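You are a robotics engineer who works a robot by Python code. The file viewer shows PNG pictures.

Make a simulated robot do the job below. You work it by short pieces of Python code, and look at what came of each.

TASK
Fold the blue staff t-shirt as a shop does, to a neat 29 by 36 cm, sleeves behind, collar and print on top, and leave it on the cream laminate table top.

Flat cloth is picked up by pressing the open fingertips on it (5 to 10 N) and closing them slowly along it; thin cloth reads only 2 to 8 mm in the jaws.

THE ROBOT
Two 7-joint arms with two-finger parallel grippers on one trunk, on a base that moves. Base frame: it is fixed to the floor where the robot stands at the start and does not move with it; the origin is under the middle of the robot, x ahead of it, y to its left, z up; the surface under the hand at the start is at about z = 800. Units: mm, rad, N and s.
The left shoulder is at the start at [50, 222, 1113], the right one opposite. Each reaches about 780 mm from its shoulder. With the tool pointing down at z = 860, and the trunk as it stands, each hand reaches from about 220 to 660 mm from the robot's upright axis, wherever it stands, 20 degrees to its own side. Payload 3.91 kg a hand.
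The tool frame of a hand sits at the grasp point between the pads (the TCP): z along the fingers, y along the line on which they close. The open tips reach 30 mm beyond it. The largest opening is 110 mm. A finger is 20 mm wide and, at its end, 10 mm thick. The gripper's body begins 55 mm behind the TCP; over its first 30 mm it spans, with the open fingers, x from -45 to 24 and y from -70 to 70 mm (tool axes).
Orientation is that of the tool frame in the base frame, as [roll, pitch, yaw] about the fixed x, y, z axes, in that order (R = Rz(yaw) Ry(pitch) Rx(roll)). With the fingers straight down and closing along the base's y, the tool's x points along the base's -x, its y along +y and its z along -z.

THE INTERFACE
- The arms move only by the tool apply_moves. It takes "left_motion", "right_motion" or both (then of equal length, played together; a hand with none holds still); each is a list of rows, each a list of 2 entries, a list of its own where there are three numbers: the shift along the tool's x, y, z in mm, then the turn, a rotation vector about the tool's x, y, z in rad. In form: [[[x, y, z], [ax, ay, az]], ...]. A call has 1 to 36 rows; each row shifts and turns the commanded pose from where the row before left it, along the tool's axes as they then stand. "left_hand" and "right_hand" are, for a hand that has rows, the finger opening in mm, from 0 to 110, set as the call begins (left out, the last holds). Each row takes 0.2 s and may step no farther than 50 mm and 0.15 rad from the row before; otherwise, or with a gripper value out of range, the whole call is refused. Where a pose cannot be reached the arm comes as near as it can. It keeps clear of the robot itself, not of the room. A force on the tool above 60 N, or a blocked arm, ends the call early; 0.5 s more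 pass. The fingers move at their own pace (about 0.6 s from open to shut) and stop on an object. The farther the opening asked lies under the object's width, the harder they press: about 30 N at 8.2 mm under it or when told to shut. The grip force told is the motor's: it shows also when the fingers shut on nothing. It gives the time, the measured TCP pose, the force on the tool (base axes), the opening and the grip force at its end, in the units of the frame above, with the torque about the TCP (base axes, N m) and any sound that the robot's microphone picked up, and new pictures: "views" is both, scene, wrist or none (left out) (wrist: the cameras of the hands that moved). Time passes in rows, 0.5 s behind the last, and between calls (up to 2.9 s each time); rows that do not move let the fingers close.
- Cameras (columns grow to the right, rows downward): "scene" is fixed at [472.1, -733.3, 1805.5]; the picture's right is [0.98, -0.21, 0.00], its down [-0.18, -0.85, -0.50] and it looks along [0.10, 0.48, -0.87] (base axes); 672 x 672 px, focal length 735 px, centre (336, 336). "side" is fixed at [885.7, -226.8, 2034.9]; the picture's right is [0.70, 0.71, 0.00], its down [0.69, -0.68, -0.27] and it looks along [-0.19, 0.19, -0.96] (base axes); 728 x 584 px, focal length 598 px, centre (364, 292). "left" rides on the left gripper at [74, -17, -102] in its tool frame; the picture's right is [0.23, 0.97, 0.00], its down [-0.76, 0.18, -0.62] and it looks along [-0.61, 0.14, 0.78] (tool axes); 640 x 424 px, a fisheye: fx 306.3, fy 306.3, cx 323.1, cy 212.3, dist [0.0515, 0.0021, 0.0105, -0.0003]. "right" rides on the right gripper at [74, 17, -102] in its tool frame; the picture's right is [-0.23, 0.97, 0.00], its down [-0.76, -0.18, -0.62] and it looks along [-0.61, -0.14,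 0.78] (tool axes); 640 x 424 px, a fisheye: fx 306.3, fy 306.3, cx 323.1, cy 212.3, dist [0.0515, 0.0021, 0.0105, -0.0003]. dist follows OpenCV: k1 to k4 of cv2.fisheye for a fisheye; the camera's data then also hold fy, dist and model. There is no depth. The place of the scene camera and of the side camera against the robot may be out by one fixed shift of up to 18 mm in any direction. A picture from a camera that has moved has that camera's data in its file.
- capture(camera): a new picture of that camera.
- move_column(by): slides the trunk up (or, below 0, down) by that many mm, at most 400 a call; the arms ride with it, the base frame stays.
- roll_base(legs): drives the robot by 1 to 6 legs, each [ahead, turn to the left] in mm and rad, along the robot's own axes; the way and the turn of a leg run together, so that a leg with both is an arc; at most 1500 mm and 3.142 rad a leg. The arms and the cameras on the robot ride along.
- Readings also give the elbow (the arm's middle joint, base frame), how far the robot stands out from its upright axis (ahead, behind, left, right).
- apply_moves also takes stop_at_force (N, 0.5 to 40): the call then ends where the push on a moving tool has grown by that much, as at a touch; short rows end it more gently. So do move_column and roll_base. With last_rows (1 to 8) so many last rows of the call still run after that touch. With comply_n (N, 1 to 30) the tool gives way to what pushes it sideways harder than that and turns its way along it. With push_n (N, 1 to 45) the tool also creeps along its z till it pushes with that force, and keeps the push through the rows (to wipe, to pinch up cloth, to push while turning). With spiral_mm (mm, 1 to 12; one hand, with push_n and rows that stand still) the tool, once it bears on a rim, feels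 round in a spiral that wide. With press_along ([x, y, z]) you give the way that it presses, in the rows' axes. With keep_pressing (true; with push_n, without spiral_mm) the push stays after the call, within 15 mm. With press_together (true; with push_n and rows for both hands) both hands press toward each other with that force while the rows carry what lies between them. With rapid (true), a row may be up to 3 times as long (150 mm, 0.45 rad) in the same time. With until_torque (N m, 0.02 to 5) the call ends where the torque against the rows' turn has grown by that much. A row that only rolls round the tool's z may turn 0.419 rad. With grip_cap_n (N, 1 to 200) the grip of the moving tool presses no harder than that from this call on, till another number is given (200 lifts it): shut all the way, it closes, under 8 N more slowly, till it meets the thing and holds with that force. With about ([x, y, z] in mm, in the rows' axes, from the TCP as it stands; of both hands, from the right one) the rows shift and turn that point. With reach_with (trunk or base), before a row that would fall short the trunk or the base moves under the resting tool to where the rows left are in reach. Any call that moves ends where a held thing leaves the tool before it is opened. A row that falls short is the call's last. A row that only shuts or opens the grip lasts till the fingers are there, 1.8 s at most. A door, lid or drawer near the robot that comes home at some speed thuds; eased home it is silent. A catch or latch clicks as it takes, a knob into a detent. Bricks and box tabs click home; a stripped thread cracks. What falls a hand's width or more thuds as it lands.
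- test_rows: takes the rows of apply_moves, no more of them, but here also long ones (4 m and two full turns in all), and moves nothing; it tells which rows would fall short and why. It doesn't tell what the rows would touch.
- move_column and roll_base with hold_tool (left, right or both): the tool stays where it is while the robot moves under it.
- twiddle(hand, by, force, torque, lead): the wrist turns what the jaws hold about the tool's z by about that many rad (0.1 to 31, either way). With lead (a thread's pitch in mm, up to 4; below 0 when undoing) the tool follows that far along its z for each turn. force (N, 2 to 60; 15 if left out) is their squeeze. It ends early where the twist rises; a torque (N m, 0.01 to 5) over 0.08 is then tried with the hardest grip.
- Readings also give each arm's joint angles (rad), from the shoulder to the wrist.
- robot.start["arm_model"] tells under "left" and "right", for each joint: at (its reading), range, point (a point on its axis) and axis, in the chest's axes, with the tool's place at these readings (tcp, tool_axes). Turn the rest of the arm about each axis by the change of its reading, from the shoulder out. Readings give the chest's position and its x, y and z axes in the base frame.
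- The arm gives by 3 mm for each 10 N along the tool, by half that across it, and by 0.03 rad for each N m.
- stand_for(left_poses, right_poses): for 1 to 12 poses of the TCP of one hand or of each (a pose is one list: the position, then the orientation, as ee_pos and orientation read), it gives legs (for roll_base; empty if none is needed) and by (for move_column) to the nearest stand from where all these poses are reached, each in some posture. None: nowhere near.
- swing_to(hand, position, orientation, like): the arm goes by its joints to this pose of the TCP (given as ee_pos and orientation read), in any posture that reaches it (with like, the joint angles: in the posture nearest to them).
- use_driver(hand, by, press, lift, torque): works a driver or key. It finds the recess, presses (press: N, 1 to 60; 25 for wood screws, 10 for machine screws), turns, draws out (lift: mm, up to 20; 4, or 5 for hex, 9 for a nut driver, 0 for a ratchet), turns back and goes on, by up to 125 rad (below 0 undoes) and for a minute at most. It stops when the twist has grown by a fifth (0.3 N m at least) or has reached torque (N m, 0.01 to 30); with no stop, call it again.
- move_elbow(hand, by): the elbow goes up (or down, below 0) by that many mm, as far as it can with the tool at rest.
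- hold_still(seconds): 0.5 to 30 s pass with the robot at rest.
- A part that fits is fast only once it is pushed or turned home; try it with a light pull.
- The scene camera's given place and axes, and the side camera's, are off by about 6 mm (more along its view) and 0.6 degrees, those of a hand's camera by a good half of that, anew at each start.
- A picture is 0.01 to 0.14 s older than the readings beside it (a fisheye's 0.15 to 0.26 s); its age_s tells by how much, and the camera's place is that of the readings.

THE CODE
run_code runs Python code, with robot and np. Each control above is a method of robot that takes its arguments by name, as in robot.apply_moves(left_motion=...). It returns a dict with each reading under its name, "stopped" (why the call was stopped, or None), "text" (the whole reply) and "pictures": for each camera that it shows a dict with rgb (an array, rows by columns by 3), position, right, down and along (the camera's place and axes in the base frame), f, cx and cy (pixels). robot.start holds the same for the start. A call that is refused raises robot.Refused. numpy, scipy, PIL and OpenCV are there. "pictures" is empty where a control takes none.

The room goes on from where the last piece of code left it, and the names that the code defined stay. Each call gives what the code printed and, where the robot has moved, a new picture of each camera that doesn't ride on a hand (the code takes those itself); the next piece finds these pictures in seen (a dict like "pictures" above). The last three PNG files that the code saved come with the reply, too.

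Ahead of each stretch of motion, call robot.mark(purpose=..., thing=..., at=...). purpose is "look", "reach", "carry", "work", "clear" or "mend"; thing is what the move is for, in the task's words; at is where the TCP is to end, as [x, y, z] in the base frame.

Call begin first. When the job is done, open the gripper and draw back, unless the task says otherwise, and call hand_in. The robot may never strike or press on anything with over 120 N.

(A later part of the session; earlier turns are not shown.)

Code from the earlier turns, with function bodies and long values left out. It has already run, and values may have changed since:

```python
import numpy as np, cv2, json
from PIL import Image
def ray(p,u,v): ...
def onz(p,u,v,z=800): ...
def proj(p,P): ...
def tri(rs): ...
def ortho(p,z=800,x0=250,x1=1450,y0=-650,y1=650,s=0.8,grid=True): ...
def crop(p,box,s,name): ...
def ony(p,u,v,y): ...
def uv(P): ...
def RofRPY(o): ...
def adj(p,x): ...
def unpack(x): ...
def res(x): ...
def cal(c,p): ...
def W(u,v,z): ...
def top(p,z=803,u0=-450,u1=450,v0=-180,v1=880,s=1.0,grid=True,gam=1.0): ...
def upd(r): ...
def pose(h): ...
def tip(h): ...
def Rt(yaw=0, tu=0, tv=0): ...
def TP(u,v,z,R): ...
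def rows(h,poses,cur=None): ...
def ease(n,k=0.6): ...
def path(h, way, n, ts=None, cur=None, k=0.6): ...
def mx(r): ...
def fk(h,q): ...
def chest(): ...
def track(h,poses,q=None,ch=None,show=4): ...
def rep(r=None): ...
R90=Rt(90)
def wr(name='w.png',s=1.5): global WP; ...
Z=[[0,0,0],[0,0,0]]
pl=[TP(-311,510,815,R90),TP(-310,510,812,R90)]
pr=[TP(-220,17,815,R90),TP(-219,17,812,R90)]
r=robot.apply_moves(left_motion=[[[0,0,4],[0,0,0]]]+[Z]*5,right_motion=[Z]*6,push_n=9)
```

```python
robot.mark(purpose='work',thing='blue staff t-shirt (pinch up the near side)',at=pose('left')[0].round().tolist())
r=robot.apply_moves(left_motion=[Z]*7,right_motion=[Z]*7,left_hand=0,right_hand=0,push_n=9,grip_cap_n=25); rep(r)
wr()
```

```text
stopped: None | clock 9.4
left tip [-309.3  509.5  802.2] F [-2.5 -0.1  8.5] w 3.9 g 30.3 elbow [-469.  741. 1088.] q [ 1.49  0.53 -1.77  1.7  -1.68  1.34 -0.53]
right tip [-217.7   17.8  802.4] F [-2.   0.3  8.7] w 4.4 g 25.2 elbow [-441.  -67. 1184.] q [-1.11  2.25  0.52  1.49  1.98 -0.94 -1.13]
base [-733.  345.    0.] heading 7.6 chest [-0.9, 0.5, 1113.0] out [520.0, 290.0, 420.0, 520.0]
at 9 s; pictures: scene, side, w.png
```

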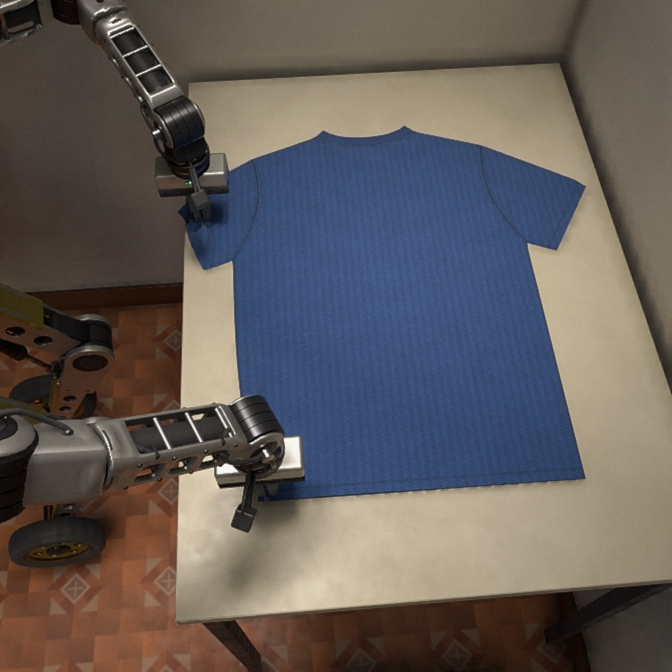

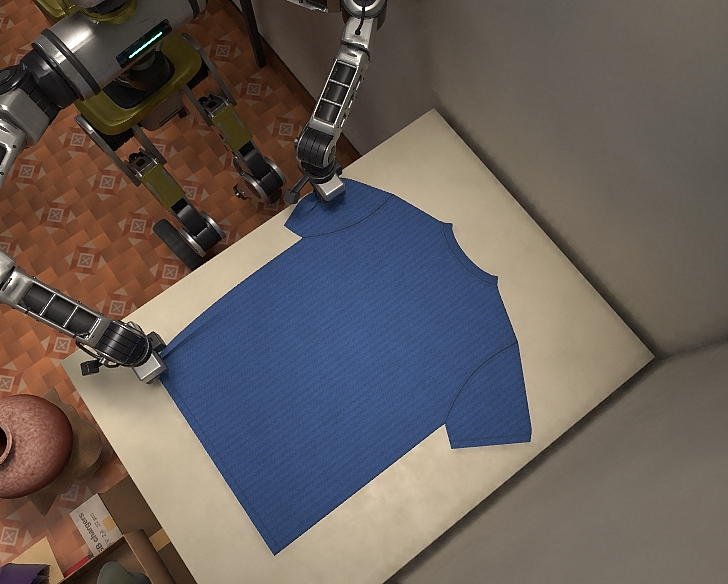

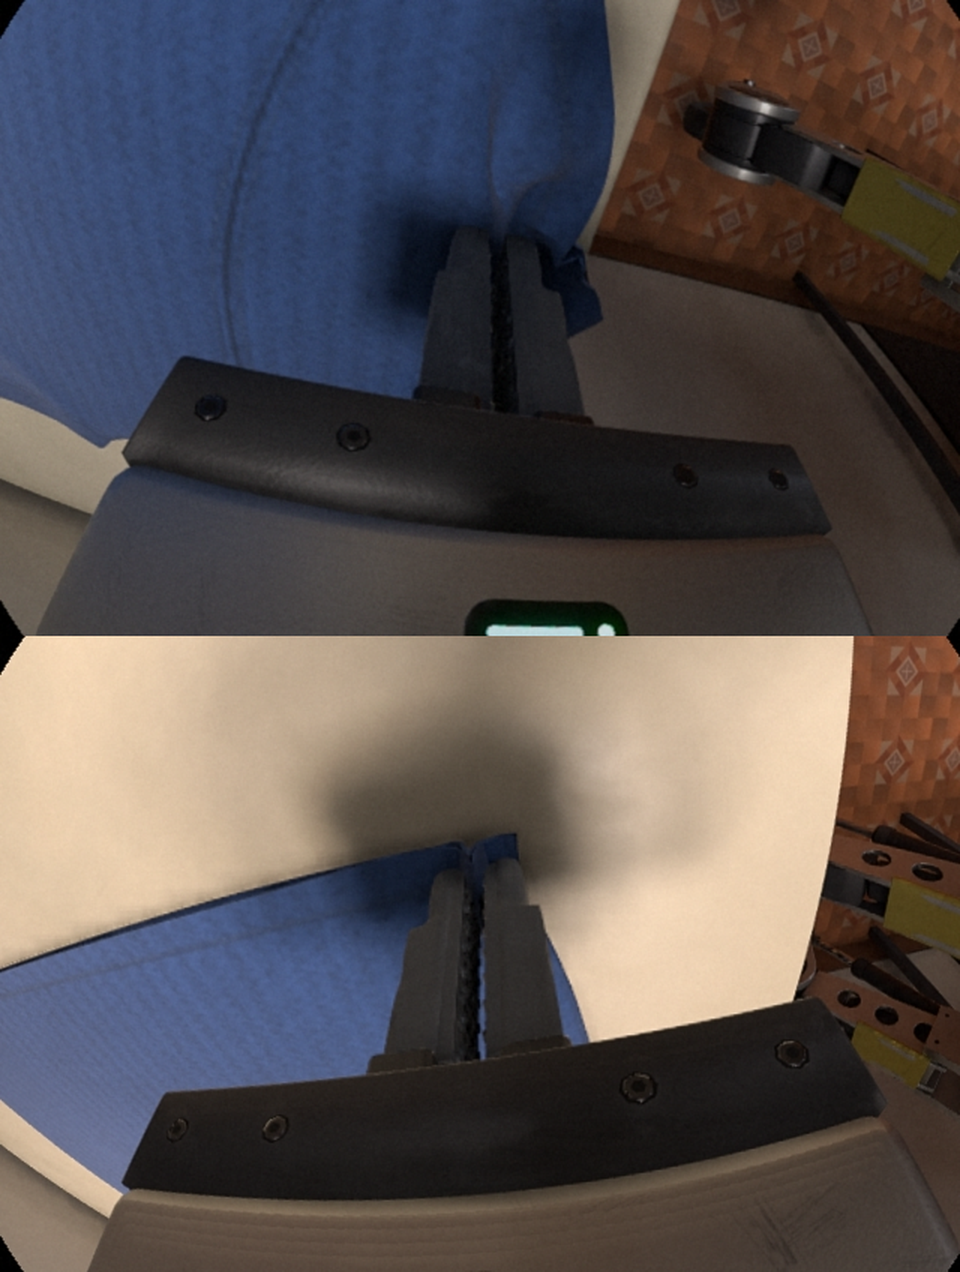

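```python
Rn=lambda t: Rt(90,tu=t)
ts=[.12,.55,.76,1]
pl=path('left',[(-325,510,816,Rn(-3)),(-456,510,840,Rn(-18)),(-420,510,903,Rn(-19)),(-328,510,940,Rn(-20))],22,ts=ts)
pr=path('right',[(-234,17,813,Rn(-3)),(-366,17,820,Rn(-18)),(-354,17,839,Rn(-19)),(-322,17,853,Rn(-20))],22,ts=ts)
rl,rr=rows('left',pl),rows('right',pr); print(mx(rl),mx(rr)); track('left',pl,show=3); track('right',pr,show=6)
t=robot.test_rows(left_motion=rl,right_motion=rr)['text']; print(t)
assert t=='every row is in reach'
robot.mark(purpose='work',thing='blue staff t-shirt (draw it into reach and lift the near side)',at=pl[-1][0].round().tolist())
r=robot.apply_moves(left_motion=rl,right_motion=rr); rep(r)
def fx():
    global FP; FP={c:cal(c,robot.capture(camera=c)['pictures'][c]) for c in ('scene','side')}
fx(); wr(); top(FP['side'],u0=-500,u1=400).save('a.png'); top(FP['scene'],u0=-500,u1=400).save('b.png')
```

```text
(np.float64(23.2), np.float64(0.036)) (np.float64(22.1), np.float64(0.036))
left 2 err 0 [ 1.51  0.54 -1.75  1.71 -1.63  1.39 -0.54] elbow [-471.  743. 1093.] wrist [-312.  510. 1033.]
left 5 err 0 [ 1.52  0.58 -1.74  1.79 -1.56  1.44 -0.5 ] elbow [-477.  751. 1096.] wrist [-328.  510. 1041.]
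left 8 err 0 [ 1.52  0.65 -1.75  1.98 -1.5   1.47 -0.39] elbow [-491.  768. 1096.] wrist [-372.  510. 1044.]
left 11 err 0 [ 1.52  0.68 -1.74  2.05 -1.4   1.52 -0.35] elbow [-496.  774. 1098.] wrist [-388.  510. 1050.]
left 14 err 0 [ 1.62  0.64 -1.66  1.94 -1.25  1.63 -0.41] elbow [-489.  766. 1123.] wrist [-356.  510. 1103.]
left 17 err 0 [ 1.66  0.56 -1.63  1.74 -1.2   1.72 -0.52] elbow [-475.  747. 1136.] wrist [-311.  510. 1132.]
left 20 err 0 [ 1.68  0.46 -1.62  1.5  -1.2   1.79 -0.64] elbow [-459.  723. 1142.] wrist [-264.  510. 1145.]
left 21 err 0 [ 1.68  0.44 -1.62  1.44 -1.2   1.8  -0.67] elbow [-455.  716. 1142.] wrist [-253.  510. 1147.]
right 5 err 0 [-1.03  2.2   0.47  1.59  2.   -1.06 -1.12] elbow [-458.  -79. 1193.] wrist [-237.   17. 1034.]
right 11 err 0 [-0.85  2.06  0.33  1.86  1.96 -1.2  -1.02] elbow [-497. -109. 1196.] wrist [-298.   17. 1030.]
right 17 err 0 [-0.86  2.12  0.39  1.75  2.06 -1.29 -1.09] elbow [-486.  -97. 1206.] wrist [-268.   17. 1054.]
right 21 err 0 [-0.91  2.18  0.43  1.65  2.11 -1.32 -1.14] elbow [-473.  -86. 1207.] wrist [-247.   17. 1060.]
every row is in reach
stopped: None | clock 14.2
left tip [-327.7  510.5  936.6] F [-2.7 -0.1  1.7] w 3.7 g 30.4 elbow [-454.  716. 1138.] q [ 1.66  0.44 -1.61  1.44 -1.21  1.81 -0.68]
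right tip [-323.5   16.4  847.9] F [-2.6 -1.1 -0.4] w 4.3 g 24.5 elbow [-468.  -80. 1214.] q [-0.89  2.21  0.36  1.65  2.16 -1.27 -1.16]
base [-733.  345.    0.] heading 7.6 chest [0.0, -0.0, 1112.6] out [560.0, 290.0, 390.0, 530.0]
at 14 s; pictures: scene, side, w.png, a.png, b.png
```

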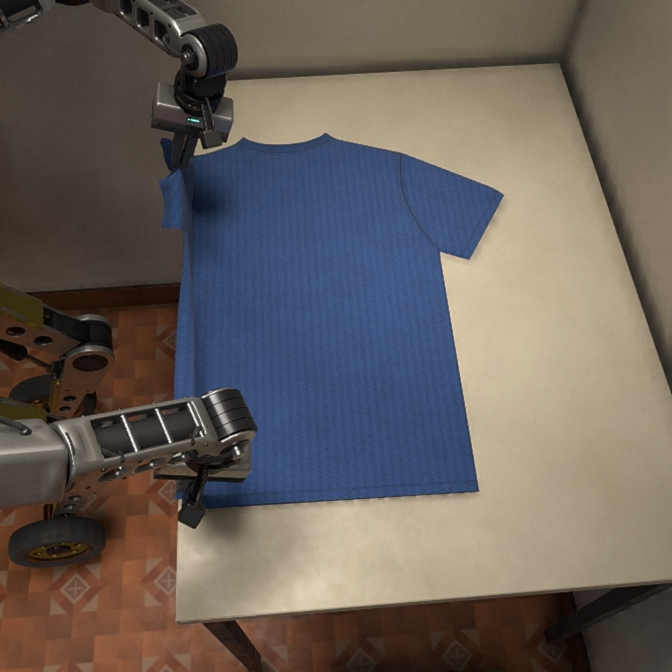

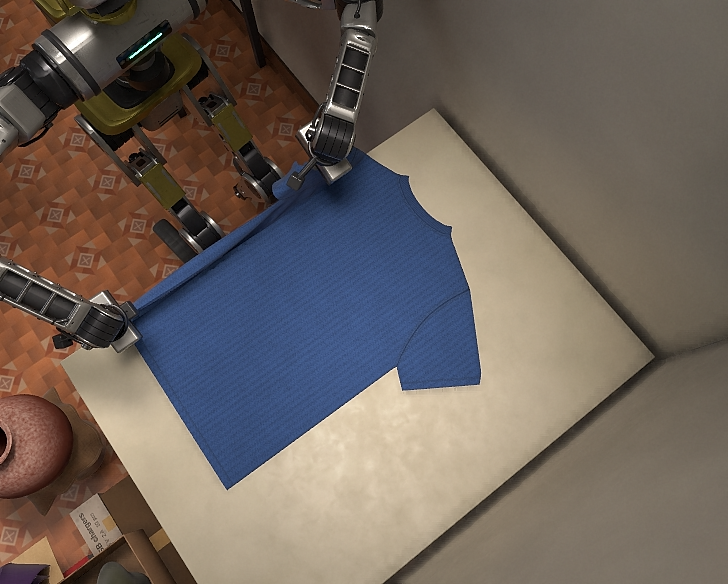

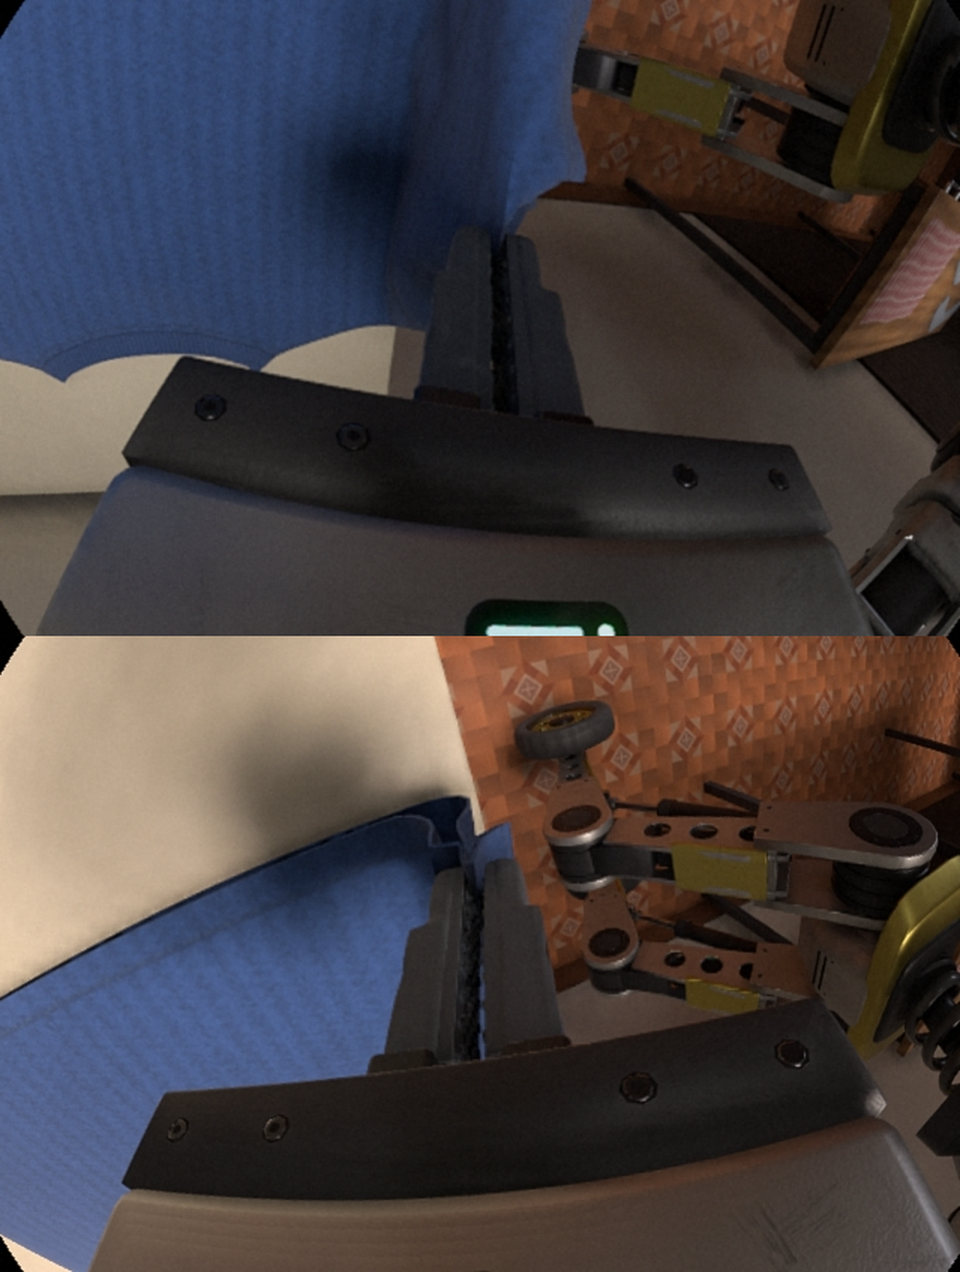

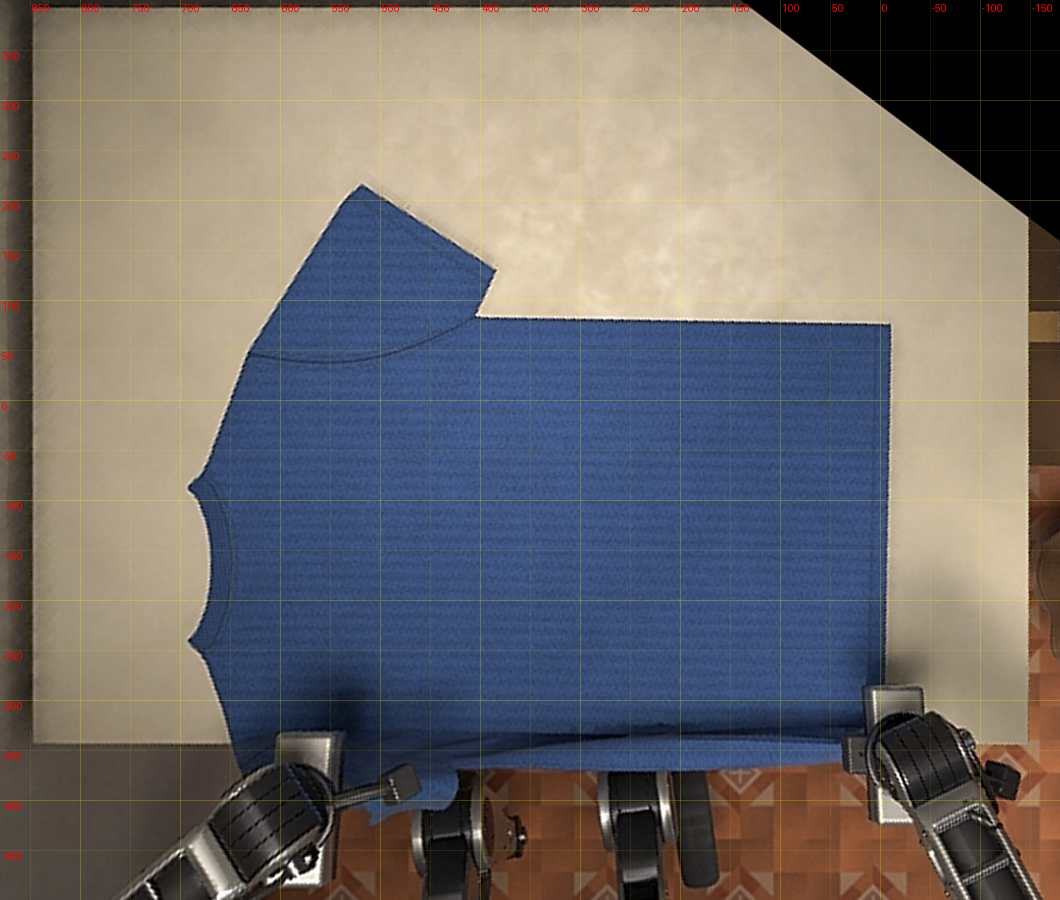

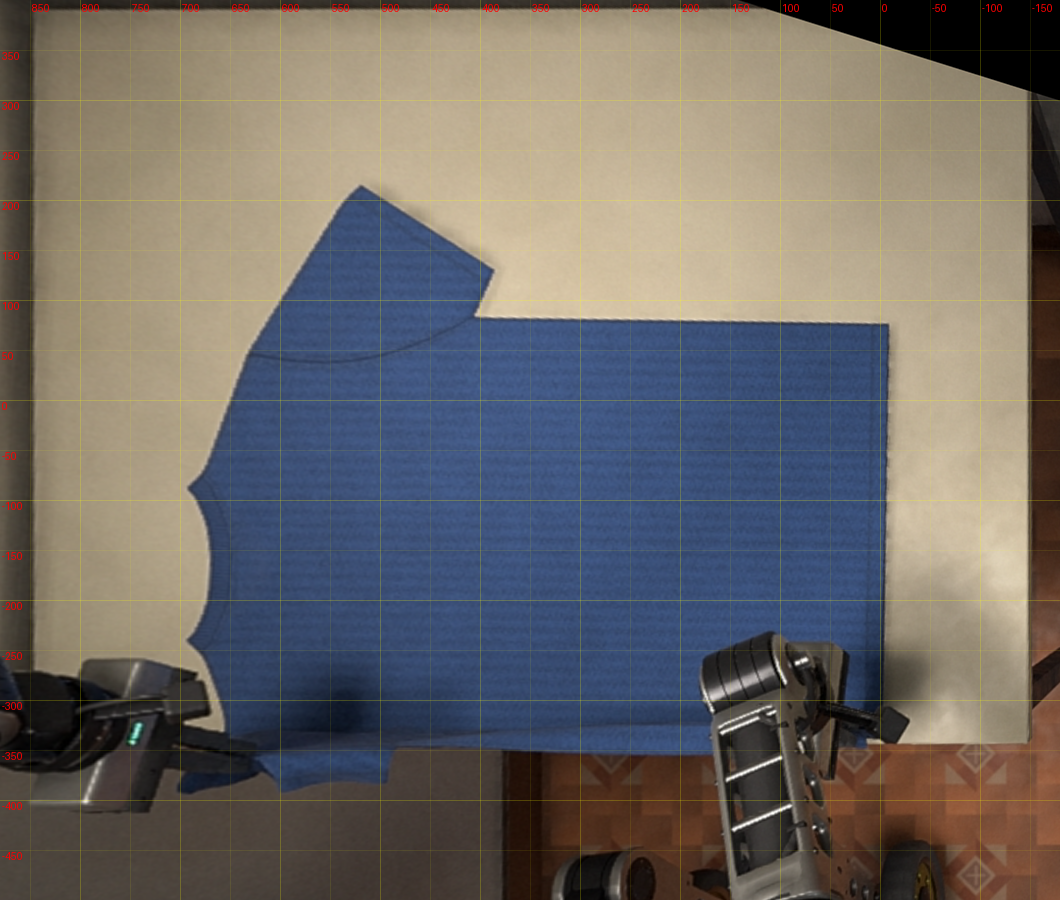

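```python
crop(WP['right'],(220,70,400,220),6,'a.png'); crop(WP['right'],(340,40,640,320),4,'b.png'); crop(WP['left'],(360,0,640,260),4,'c.png')
```

```text
at 14 s; pictures: a.png, b.png, c.png
```

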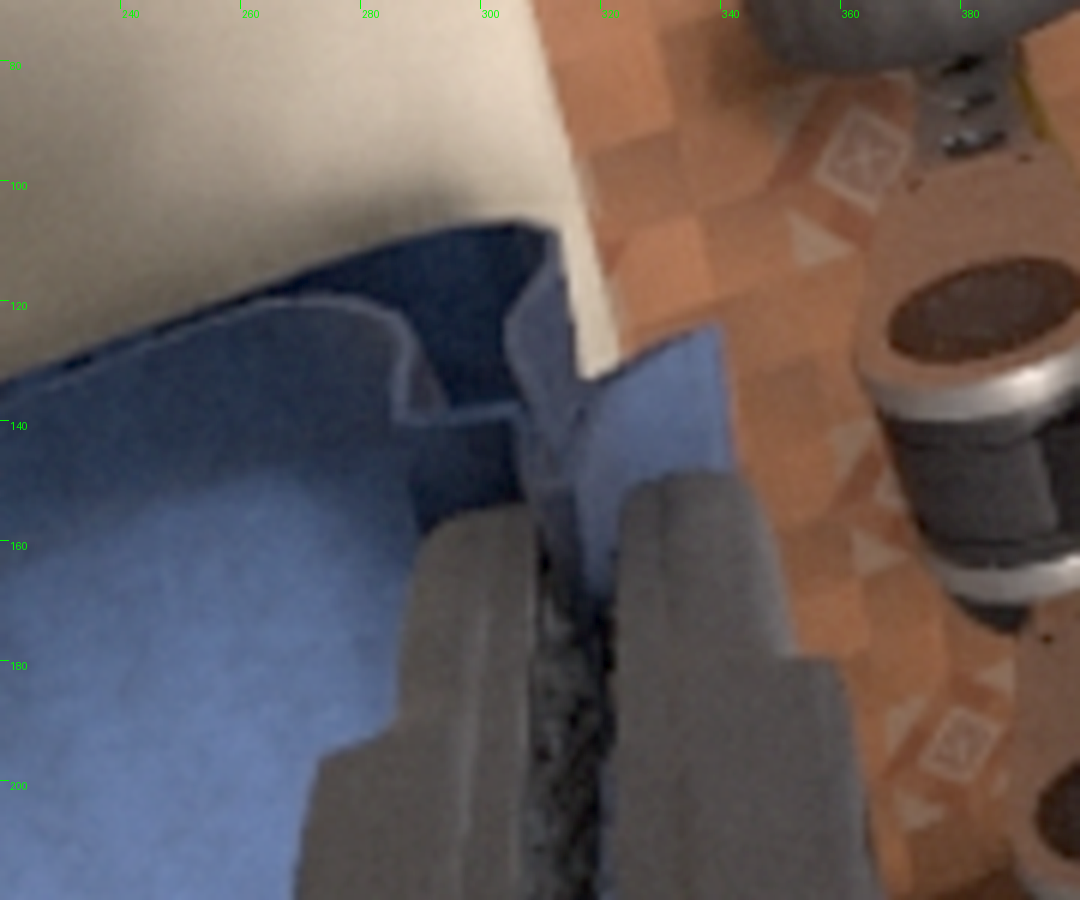

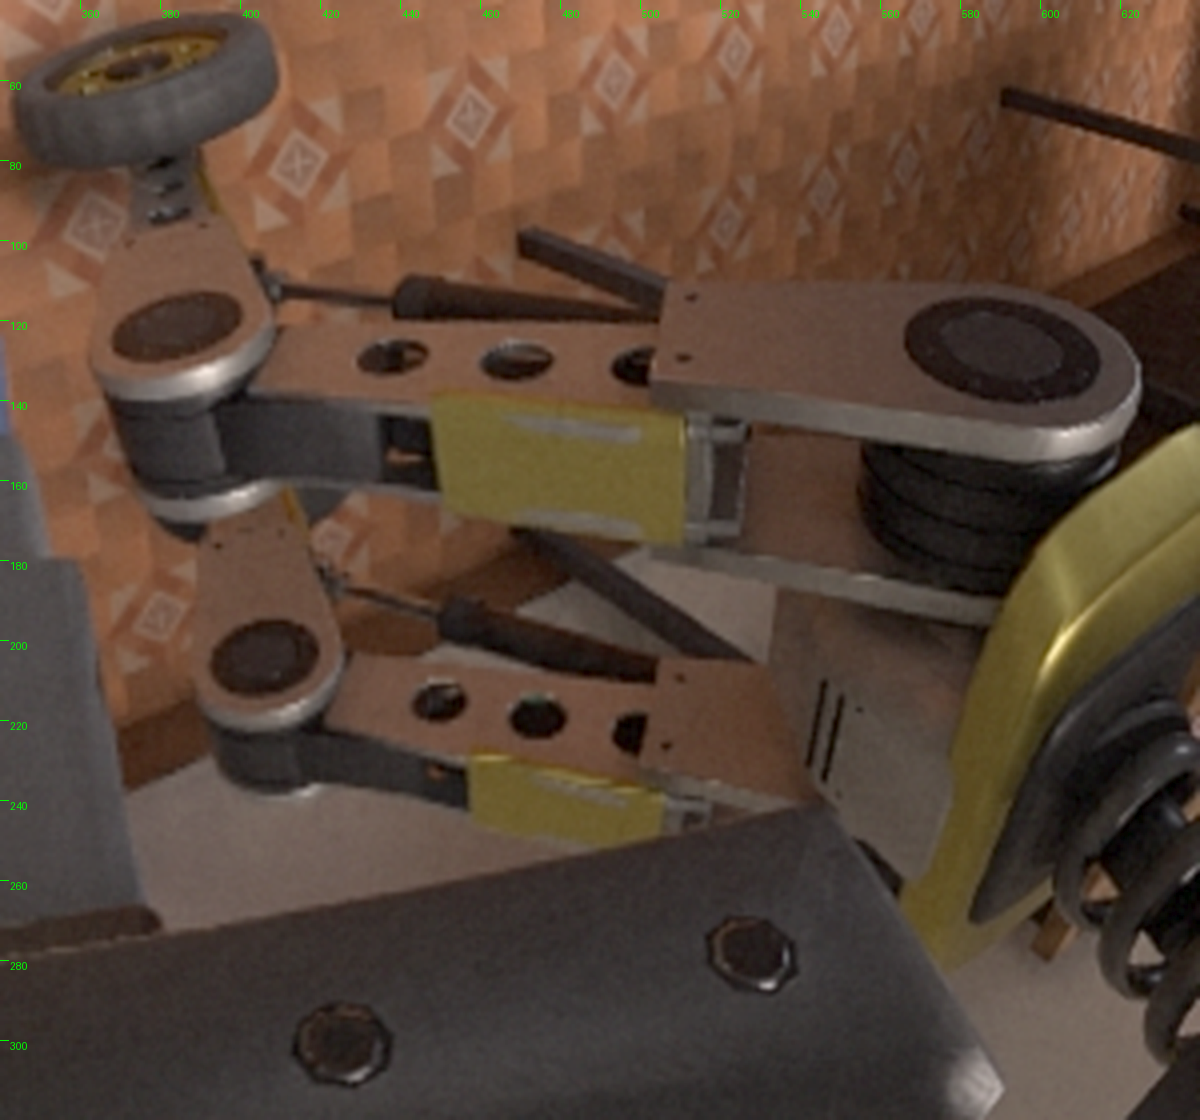

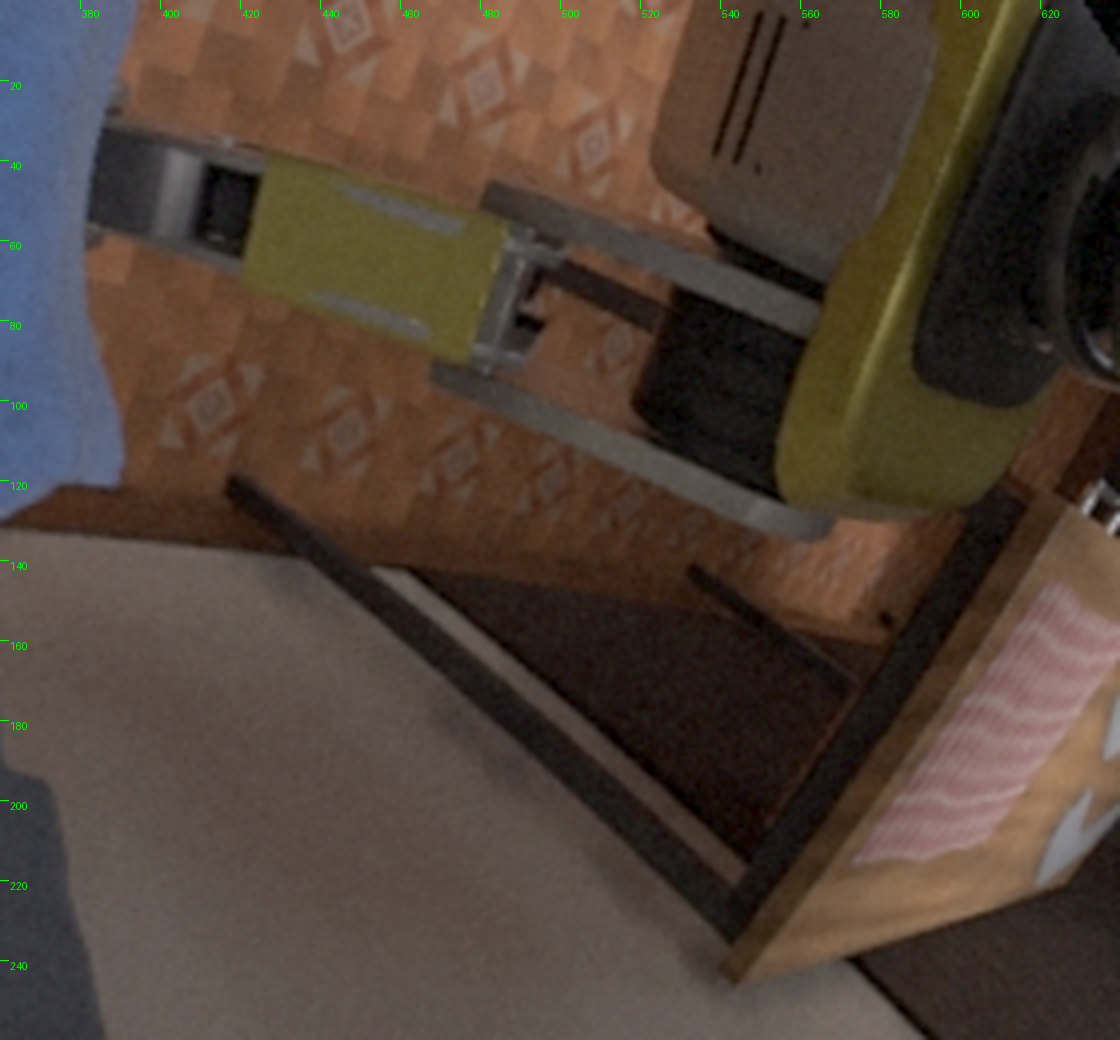

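```python
L_,R_,D_=WP['left'],WP['right'],FP['side']
def T(*a): X,e=tri([ray(p,*w) for p,w in a]); return X.round(),e
print('R bracket end',T((R_,(502,139)),(D_,(138,185))))
print('R cover top',T((R_,(511,144)),(D_,(140,178))),'low',T((R_,(448,140)),(D_,(167,209))))
print('belly slot',T((L_,(539,39)),(R_,(542,232)),(D_,(178,105))))
print('pelvis R corner',T((R_,(604,204)),(D_,(112,125))))
print('pelvis L corner',T((L_,(572,105)),(D_,(196,60))),'lower',T((L_,(556,118)),(D_,(201,65))))
print('rear table leg foot',uv(onz(L_,417,121,0)).round(),uv(onz(R_,470,100,0)).round(), 'corner',[uv(onz(L_,543,245,z)).round() for z in (700,750,800,900)])
print('vase',[uv(onz(D_,22,446,z)).round() for z in (150,300,450)],[uv(onz(D_,72,440,z)).round() for z in (150,300,450)])
```

```text
R bracket end (array([  39., -162.,  665.]), [4.8, 4.8])
R cover top (array([  28., -148.,  672.]), [1.4, 1.4]) low (array([  93., -150.,  583.]), [3.1, 3.1])
belly slot (array([ -4.,  34., 743.]), [7.1, 5.7, 9.4])
pelvis R corner (array([  -2., -117.,  845.]), [6.9, 6.9])
pelvis L corner (array([-10., 113., 835.]), [12.6, 12.6]) lower (array([ -6., 131., 818.]), [0.1, 0.1])
rear table leg foot [-1231.   823.     0.] [-1231.   450.     0.] corner [array([-1552.,   994.,   700.]), array([-1370.,   915.,   750.]), array([-1188.,   836.,   800.]), array([-825.,  678.,  900.])]
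vase [array([-466., -573.,  150.]), array([-415., -509.,  300.]), array([-363., -444.,  450.])] [array([-390., -442.,  150.]), array([-344., -388.,  300.]), array([-299., -334.,  450.])]
at 14 s; pictures: none, as the robot has not moved
```

```python
robot.mark(purpose='work',thing='blue staff t-shirt (step in to lay the near side over)',at=pose('left')[0].round().tolist())
r=robot.roll_base(legs=[[140,-0.15]],hold_tool='both'); rep(r)
fx(); top(FP['side'],u0=-500,u1=400).save('a.png')
```

```text
stopped: None | clock 17.9
left tip [-326.9  508.9  936.4] F [-2.4 -0.7  2.5] w 3.7 g 30.0 elbow [-332.  787. 1136.] q [ 1.69  0.87 -1.59  2.21 -1.12  1.66 -0.2 ]
right tip [-324.8   15.2  848.9] F [-3.6  0.3 -0.4] w 4.3 g 24.6 elbow [-439. -125. 1224.] q [-0.67  2.11  0.23  2.11  1.96 -1.21 -0.97]
base [-595.  352.    0.] heading -0.7 chest [139.1, -10.5, 1113.2] out [410.0, 290.0, 500.0, 550.0]
at 18 s; pictures: scene, side, a.png
```

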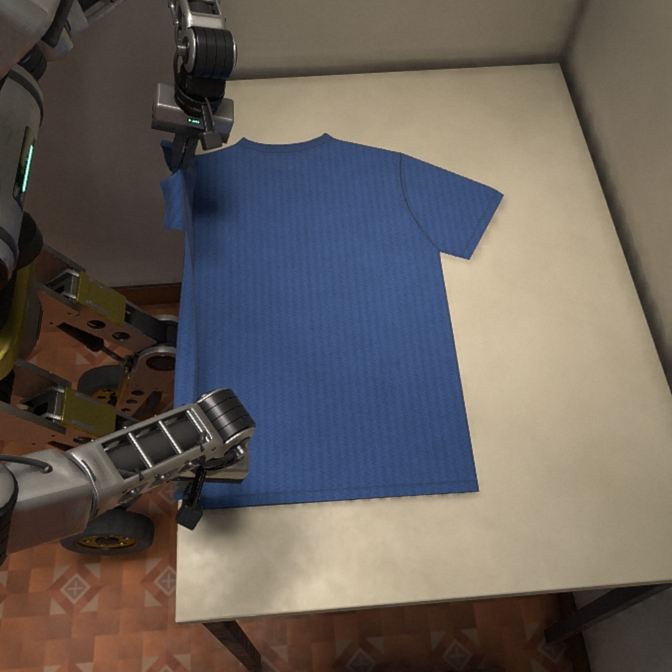

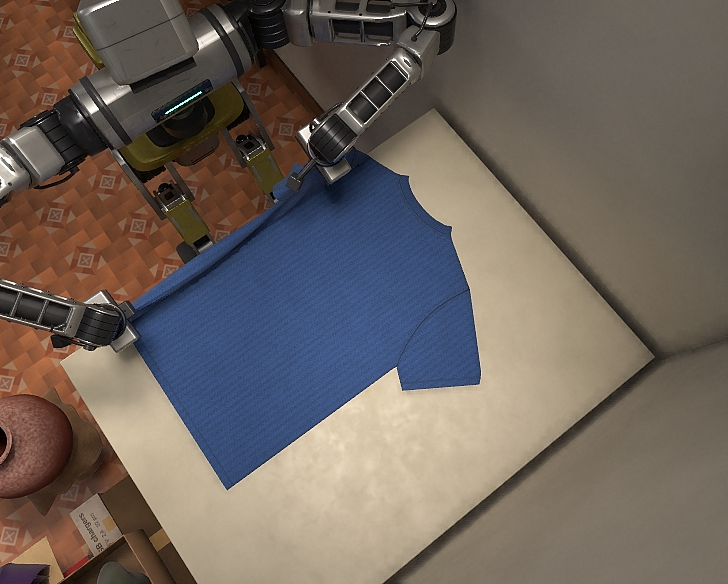

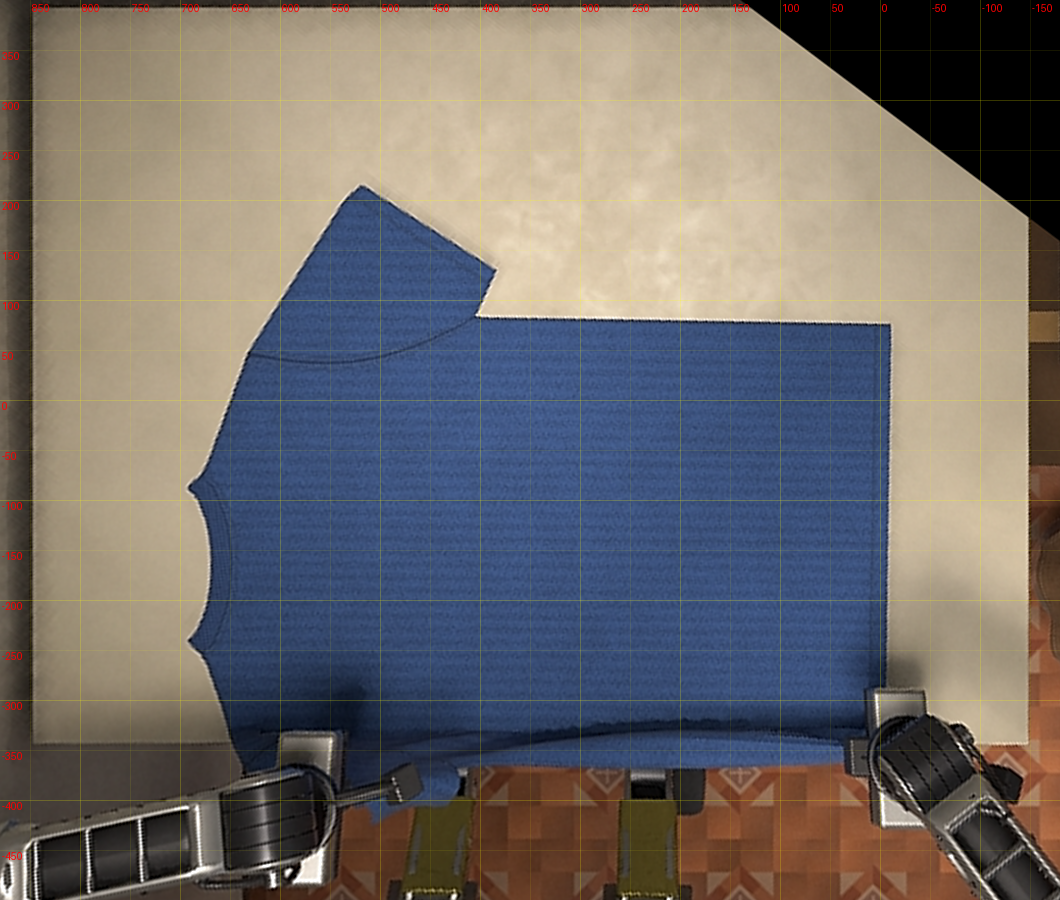

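```python
ts=[.5,1]
pl=path('left',[(-228,507,897,Rn(-28)),(-171,506,824,Rn(-35))],14,ts=ts)
pr=path('right',[(-289,13,840,Rn(-28)),(-268,11,821,Rn(-35))],14,ts=ts)
def go(pl,pr,purpose,thing,**kw):
    rl,rr=(rows('left',pl) if pl else None),(rows('right',pr) if pr else None)
    a={}
    if rl: a['left_motion']=rl; print('L',mx(rl)); track('left',pl,show=kw.pop('show',7))
    if rr: a['right_motion']=rr; print('R',mx(rr)); track('right',pr,show=7)
    t=robot.test_rows(**a)['text']; print(t)
    assert t=='every row is in reach'
    robot.mark(purpose=purpose,thing=thing,at=(pl or pr)[-1][0].round().tolist())
    r=robot.apply_moves(**a,**kw); rep(r); return r
r=go(pl,pr,'work','blue staff t-shirt (fold the near side over)')
fx(); wr(); top(FP['side'],z=808,u0=-400,u1=250,v0=-100,v1=760,s=1.4).save('a.png'); top(FP['scene'],z=808,u0=-400,u1=250,v0=-100,v1=760,s=1.4).save('b.png')
```

```text
L (np.float64(18.7), np.float64(0.025))
left 6 err 0 [ 1.58  0.68 -1.65  1.68 -1.16  1.75 -0.53] elbow [-293.  741. 1113.] wrist [-125.  507. 1091.]
left 13 err 0 [ 1.43  0.45 -1.71  1.16 -1.2   1.79 -0.83] elbow [-265.  681. 1072.] wrist [ -45.  506. 1004.]
R (np.float64(6.9), np.float64(0.026))
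right 6 err 0 [-0.93  2.27  0.39  1.83  2.15 -1.29 -1.11] elbow [-381.  -95. 1217.] wrist [-186.   13. 1034.]
right 13 err 0 [-1.12  2.39  0.46  1.6   2.26 -1.38 -1.23] elbow [-341.  -71. 1193.] wrist [-142.   11. 1001.]
every row is in reach
stopped: None | clock 21.5
left tip [-171.4  505.8  824.1] F [-3.   0.4  2.8] w 3.7 g 30.4 elbow [-265.  681. 1068.] q [ 1.42  0.45 -1.68  1.17 -1.22  1.81 -0.82]
right tip [-267.5   11.2  821.5] F [-3.4  0.2 -1.3] w 4.3 g 24.8 elbow [-342.  -72. 1193.] q [-1.13  2.39  0.46  1.6   2.26 -1.38 -1.22]
base [-595.  352.    0.] heading -0.7 chest [139.0, -10.5, 1113.2] out [600.0, 290.0, 400.0, 490.0]
at 21 s; pictures: scene, side, w.png, a.png, b.png
```

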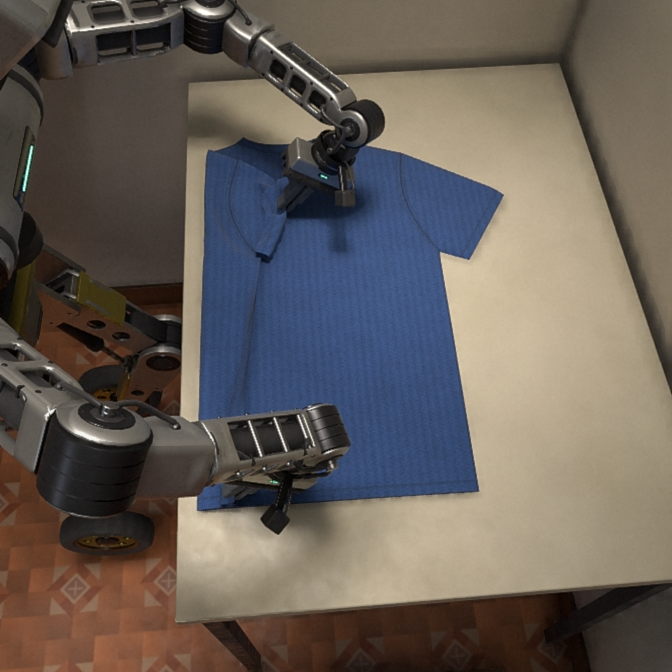

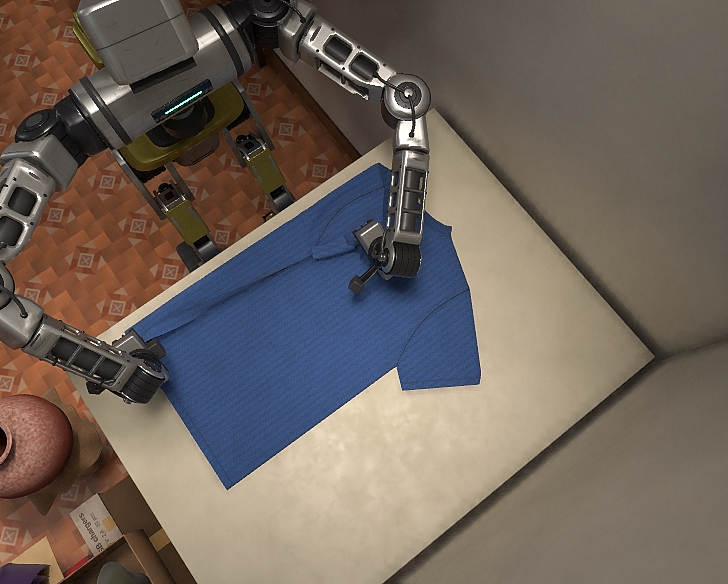

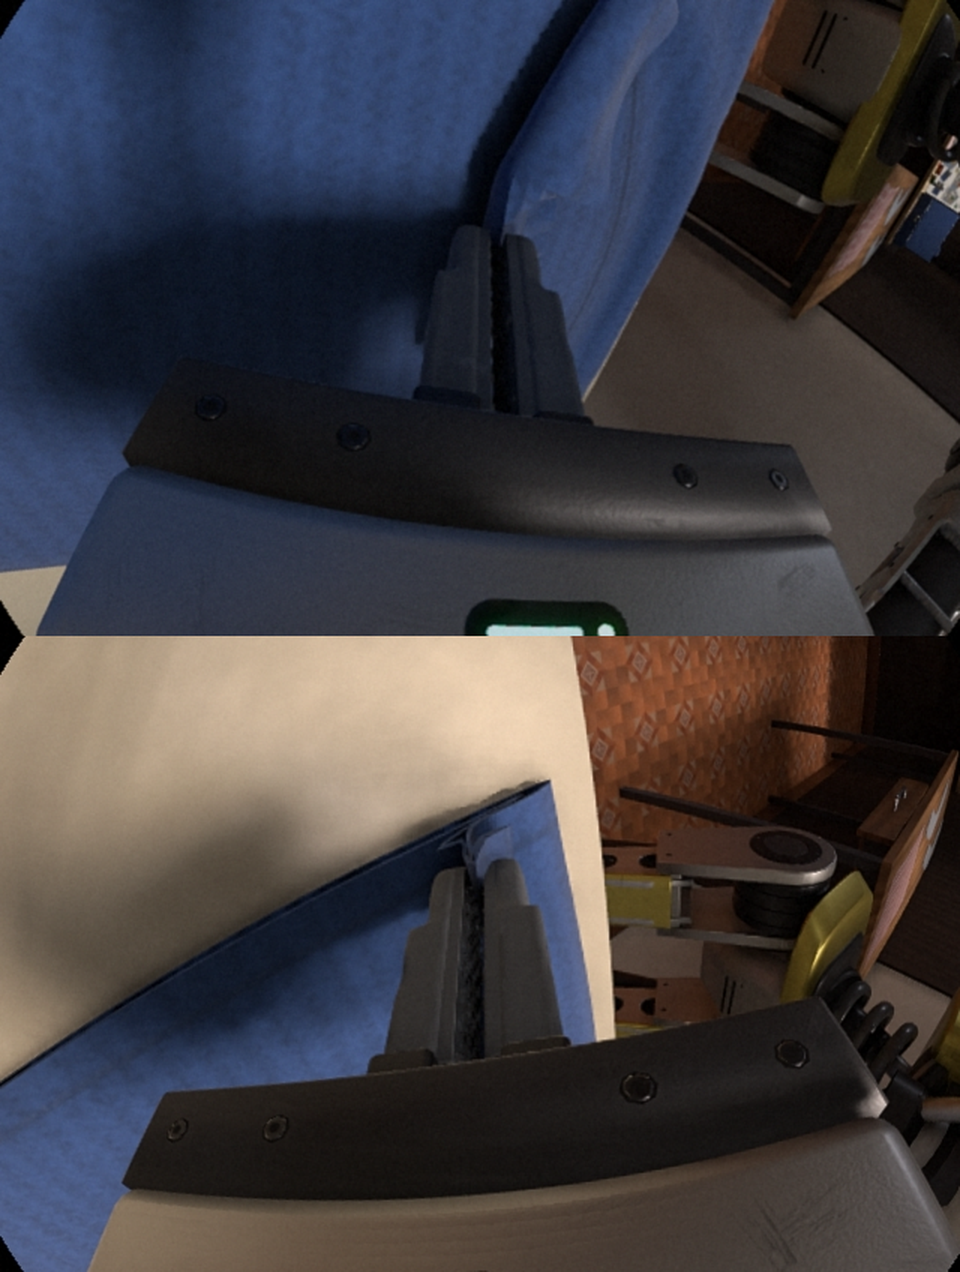

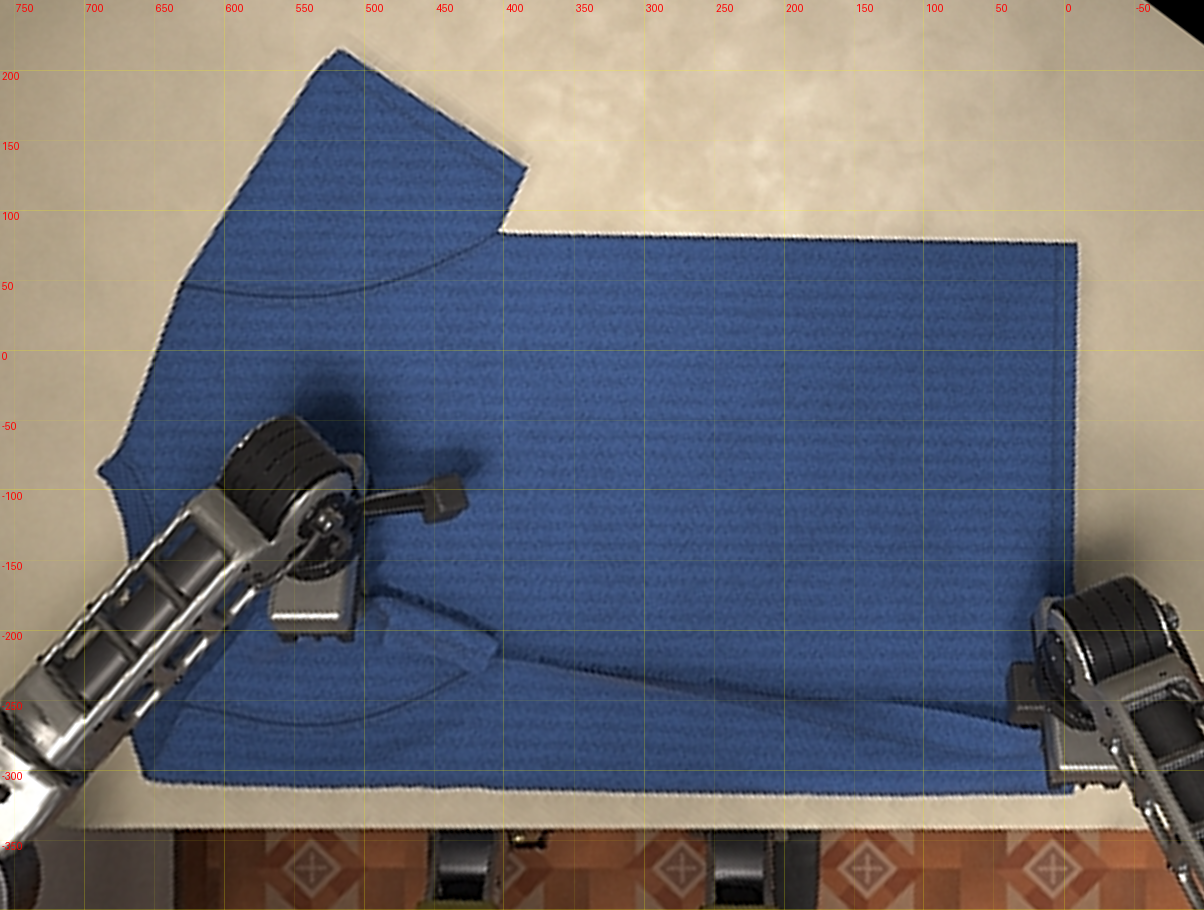

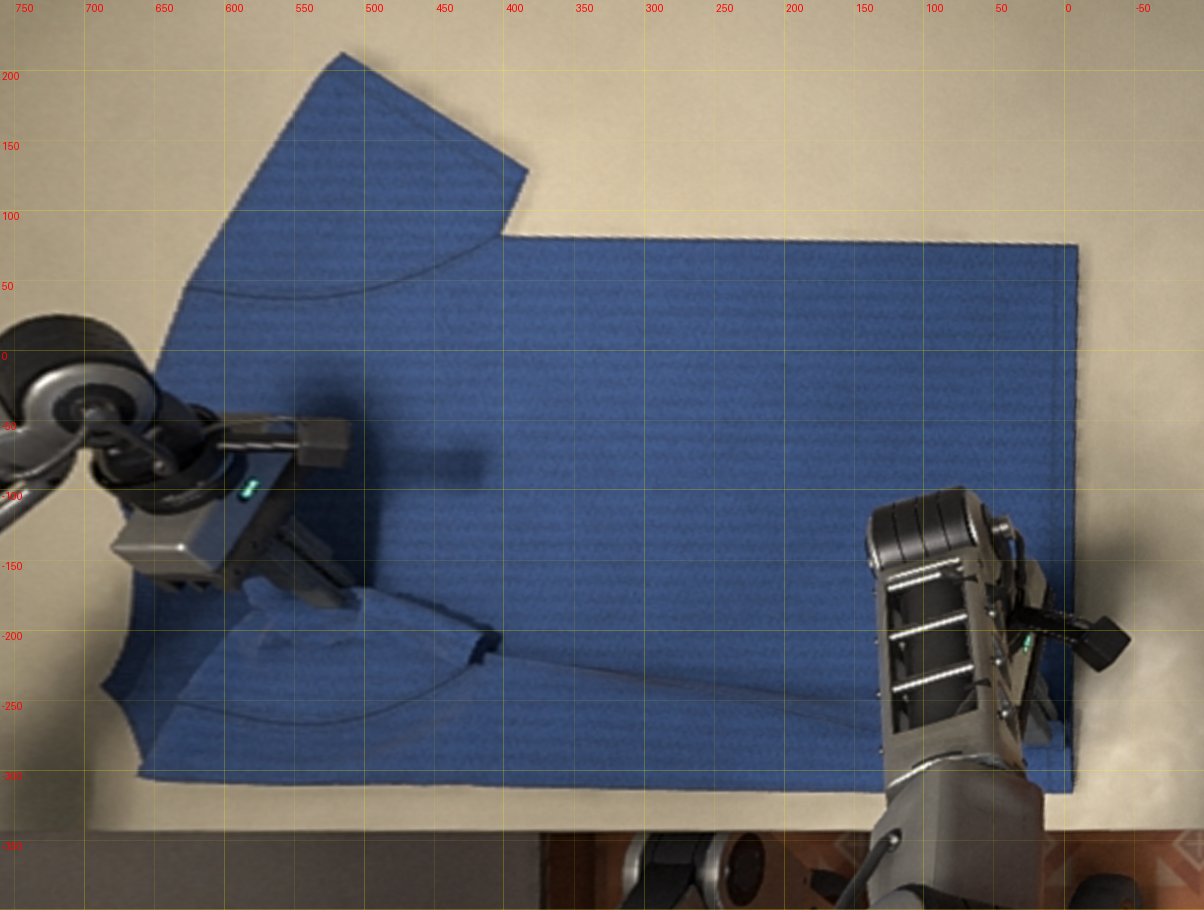

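```python
pl=path('left',[(-169,506,824,Rn(-28))],3); pr=path('right',[(-265,11,821,Rn(-28))],3)
r=go(pl,pr,'clear','blue staff t-shirt (let go of the near side)',left_hand=26,right_hand=26)
def look(z=808,u0=-400,u1=250,v0=-100,v1=760,s=1.4):
    fx(); wr(); top(FP['side'],z=z,u0=u0,u1=u1,v0=v0,v1=v1,s=s,gam=.8).save('a.png'); top(FP['scene'],z=z,u0=u0,u1=u1,v0=v0,v1=v1,s=s,gam=.8).save('b.png')
look()
```

```text
L (np.float64(0.8), np.float64(0.051))
left 2 err 0 [ 1.44  0.52 -1.68  1.31 -1.28  1.71 -0.76] elbow [-272.  699. 1076.] wrist [ -66.  506. 1018.]
R (np.float64(0.6), np.float64(0.051))
right 2 err 0 [-1.04  2.33  0.44  1.71  2.18 -1.27 -1.17] elbow [-359.  -84. 1203.] wrist [-162.   11. 1015.]
every row is in reach
stopped: None | clock 22.6
left tip [-168.5  506.1  824. ] F [-2.4  0.2  2.5] w 25.7 g 0.1 elbow [-272.  699. 1080.] q [ 1.46  0.52 -1.71  1.31 -1.26  1.7  -0.77]
right tip [-265.5   11.3  820.4] F [-2.1 -0.9  0.3] w 26.3 g 0.0 elbow [-359.  -84. 1203.] q [-1.05  2.33  0.44  1.71  2.17 -1.27 -1.16]
base [-595.  352.    0.] heading -0.8 chest [139.1, -10.5, 1113.3] out [580.0, 290.0, 420.0, 510.0]
at 23 s; pictures: scene, side, w.png, a.png, b.png
```

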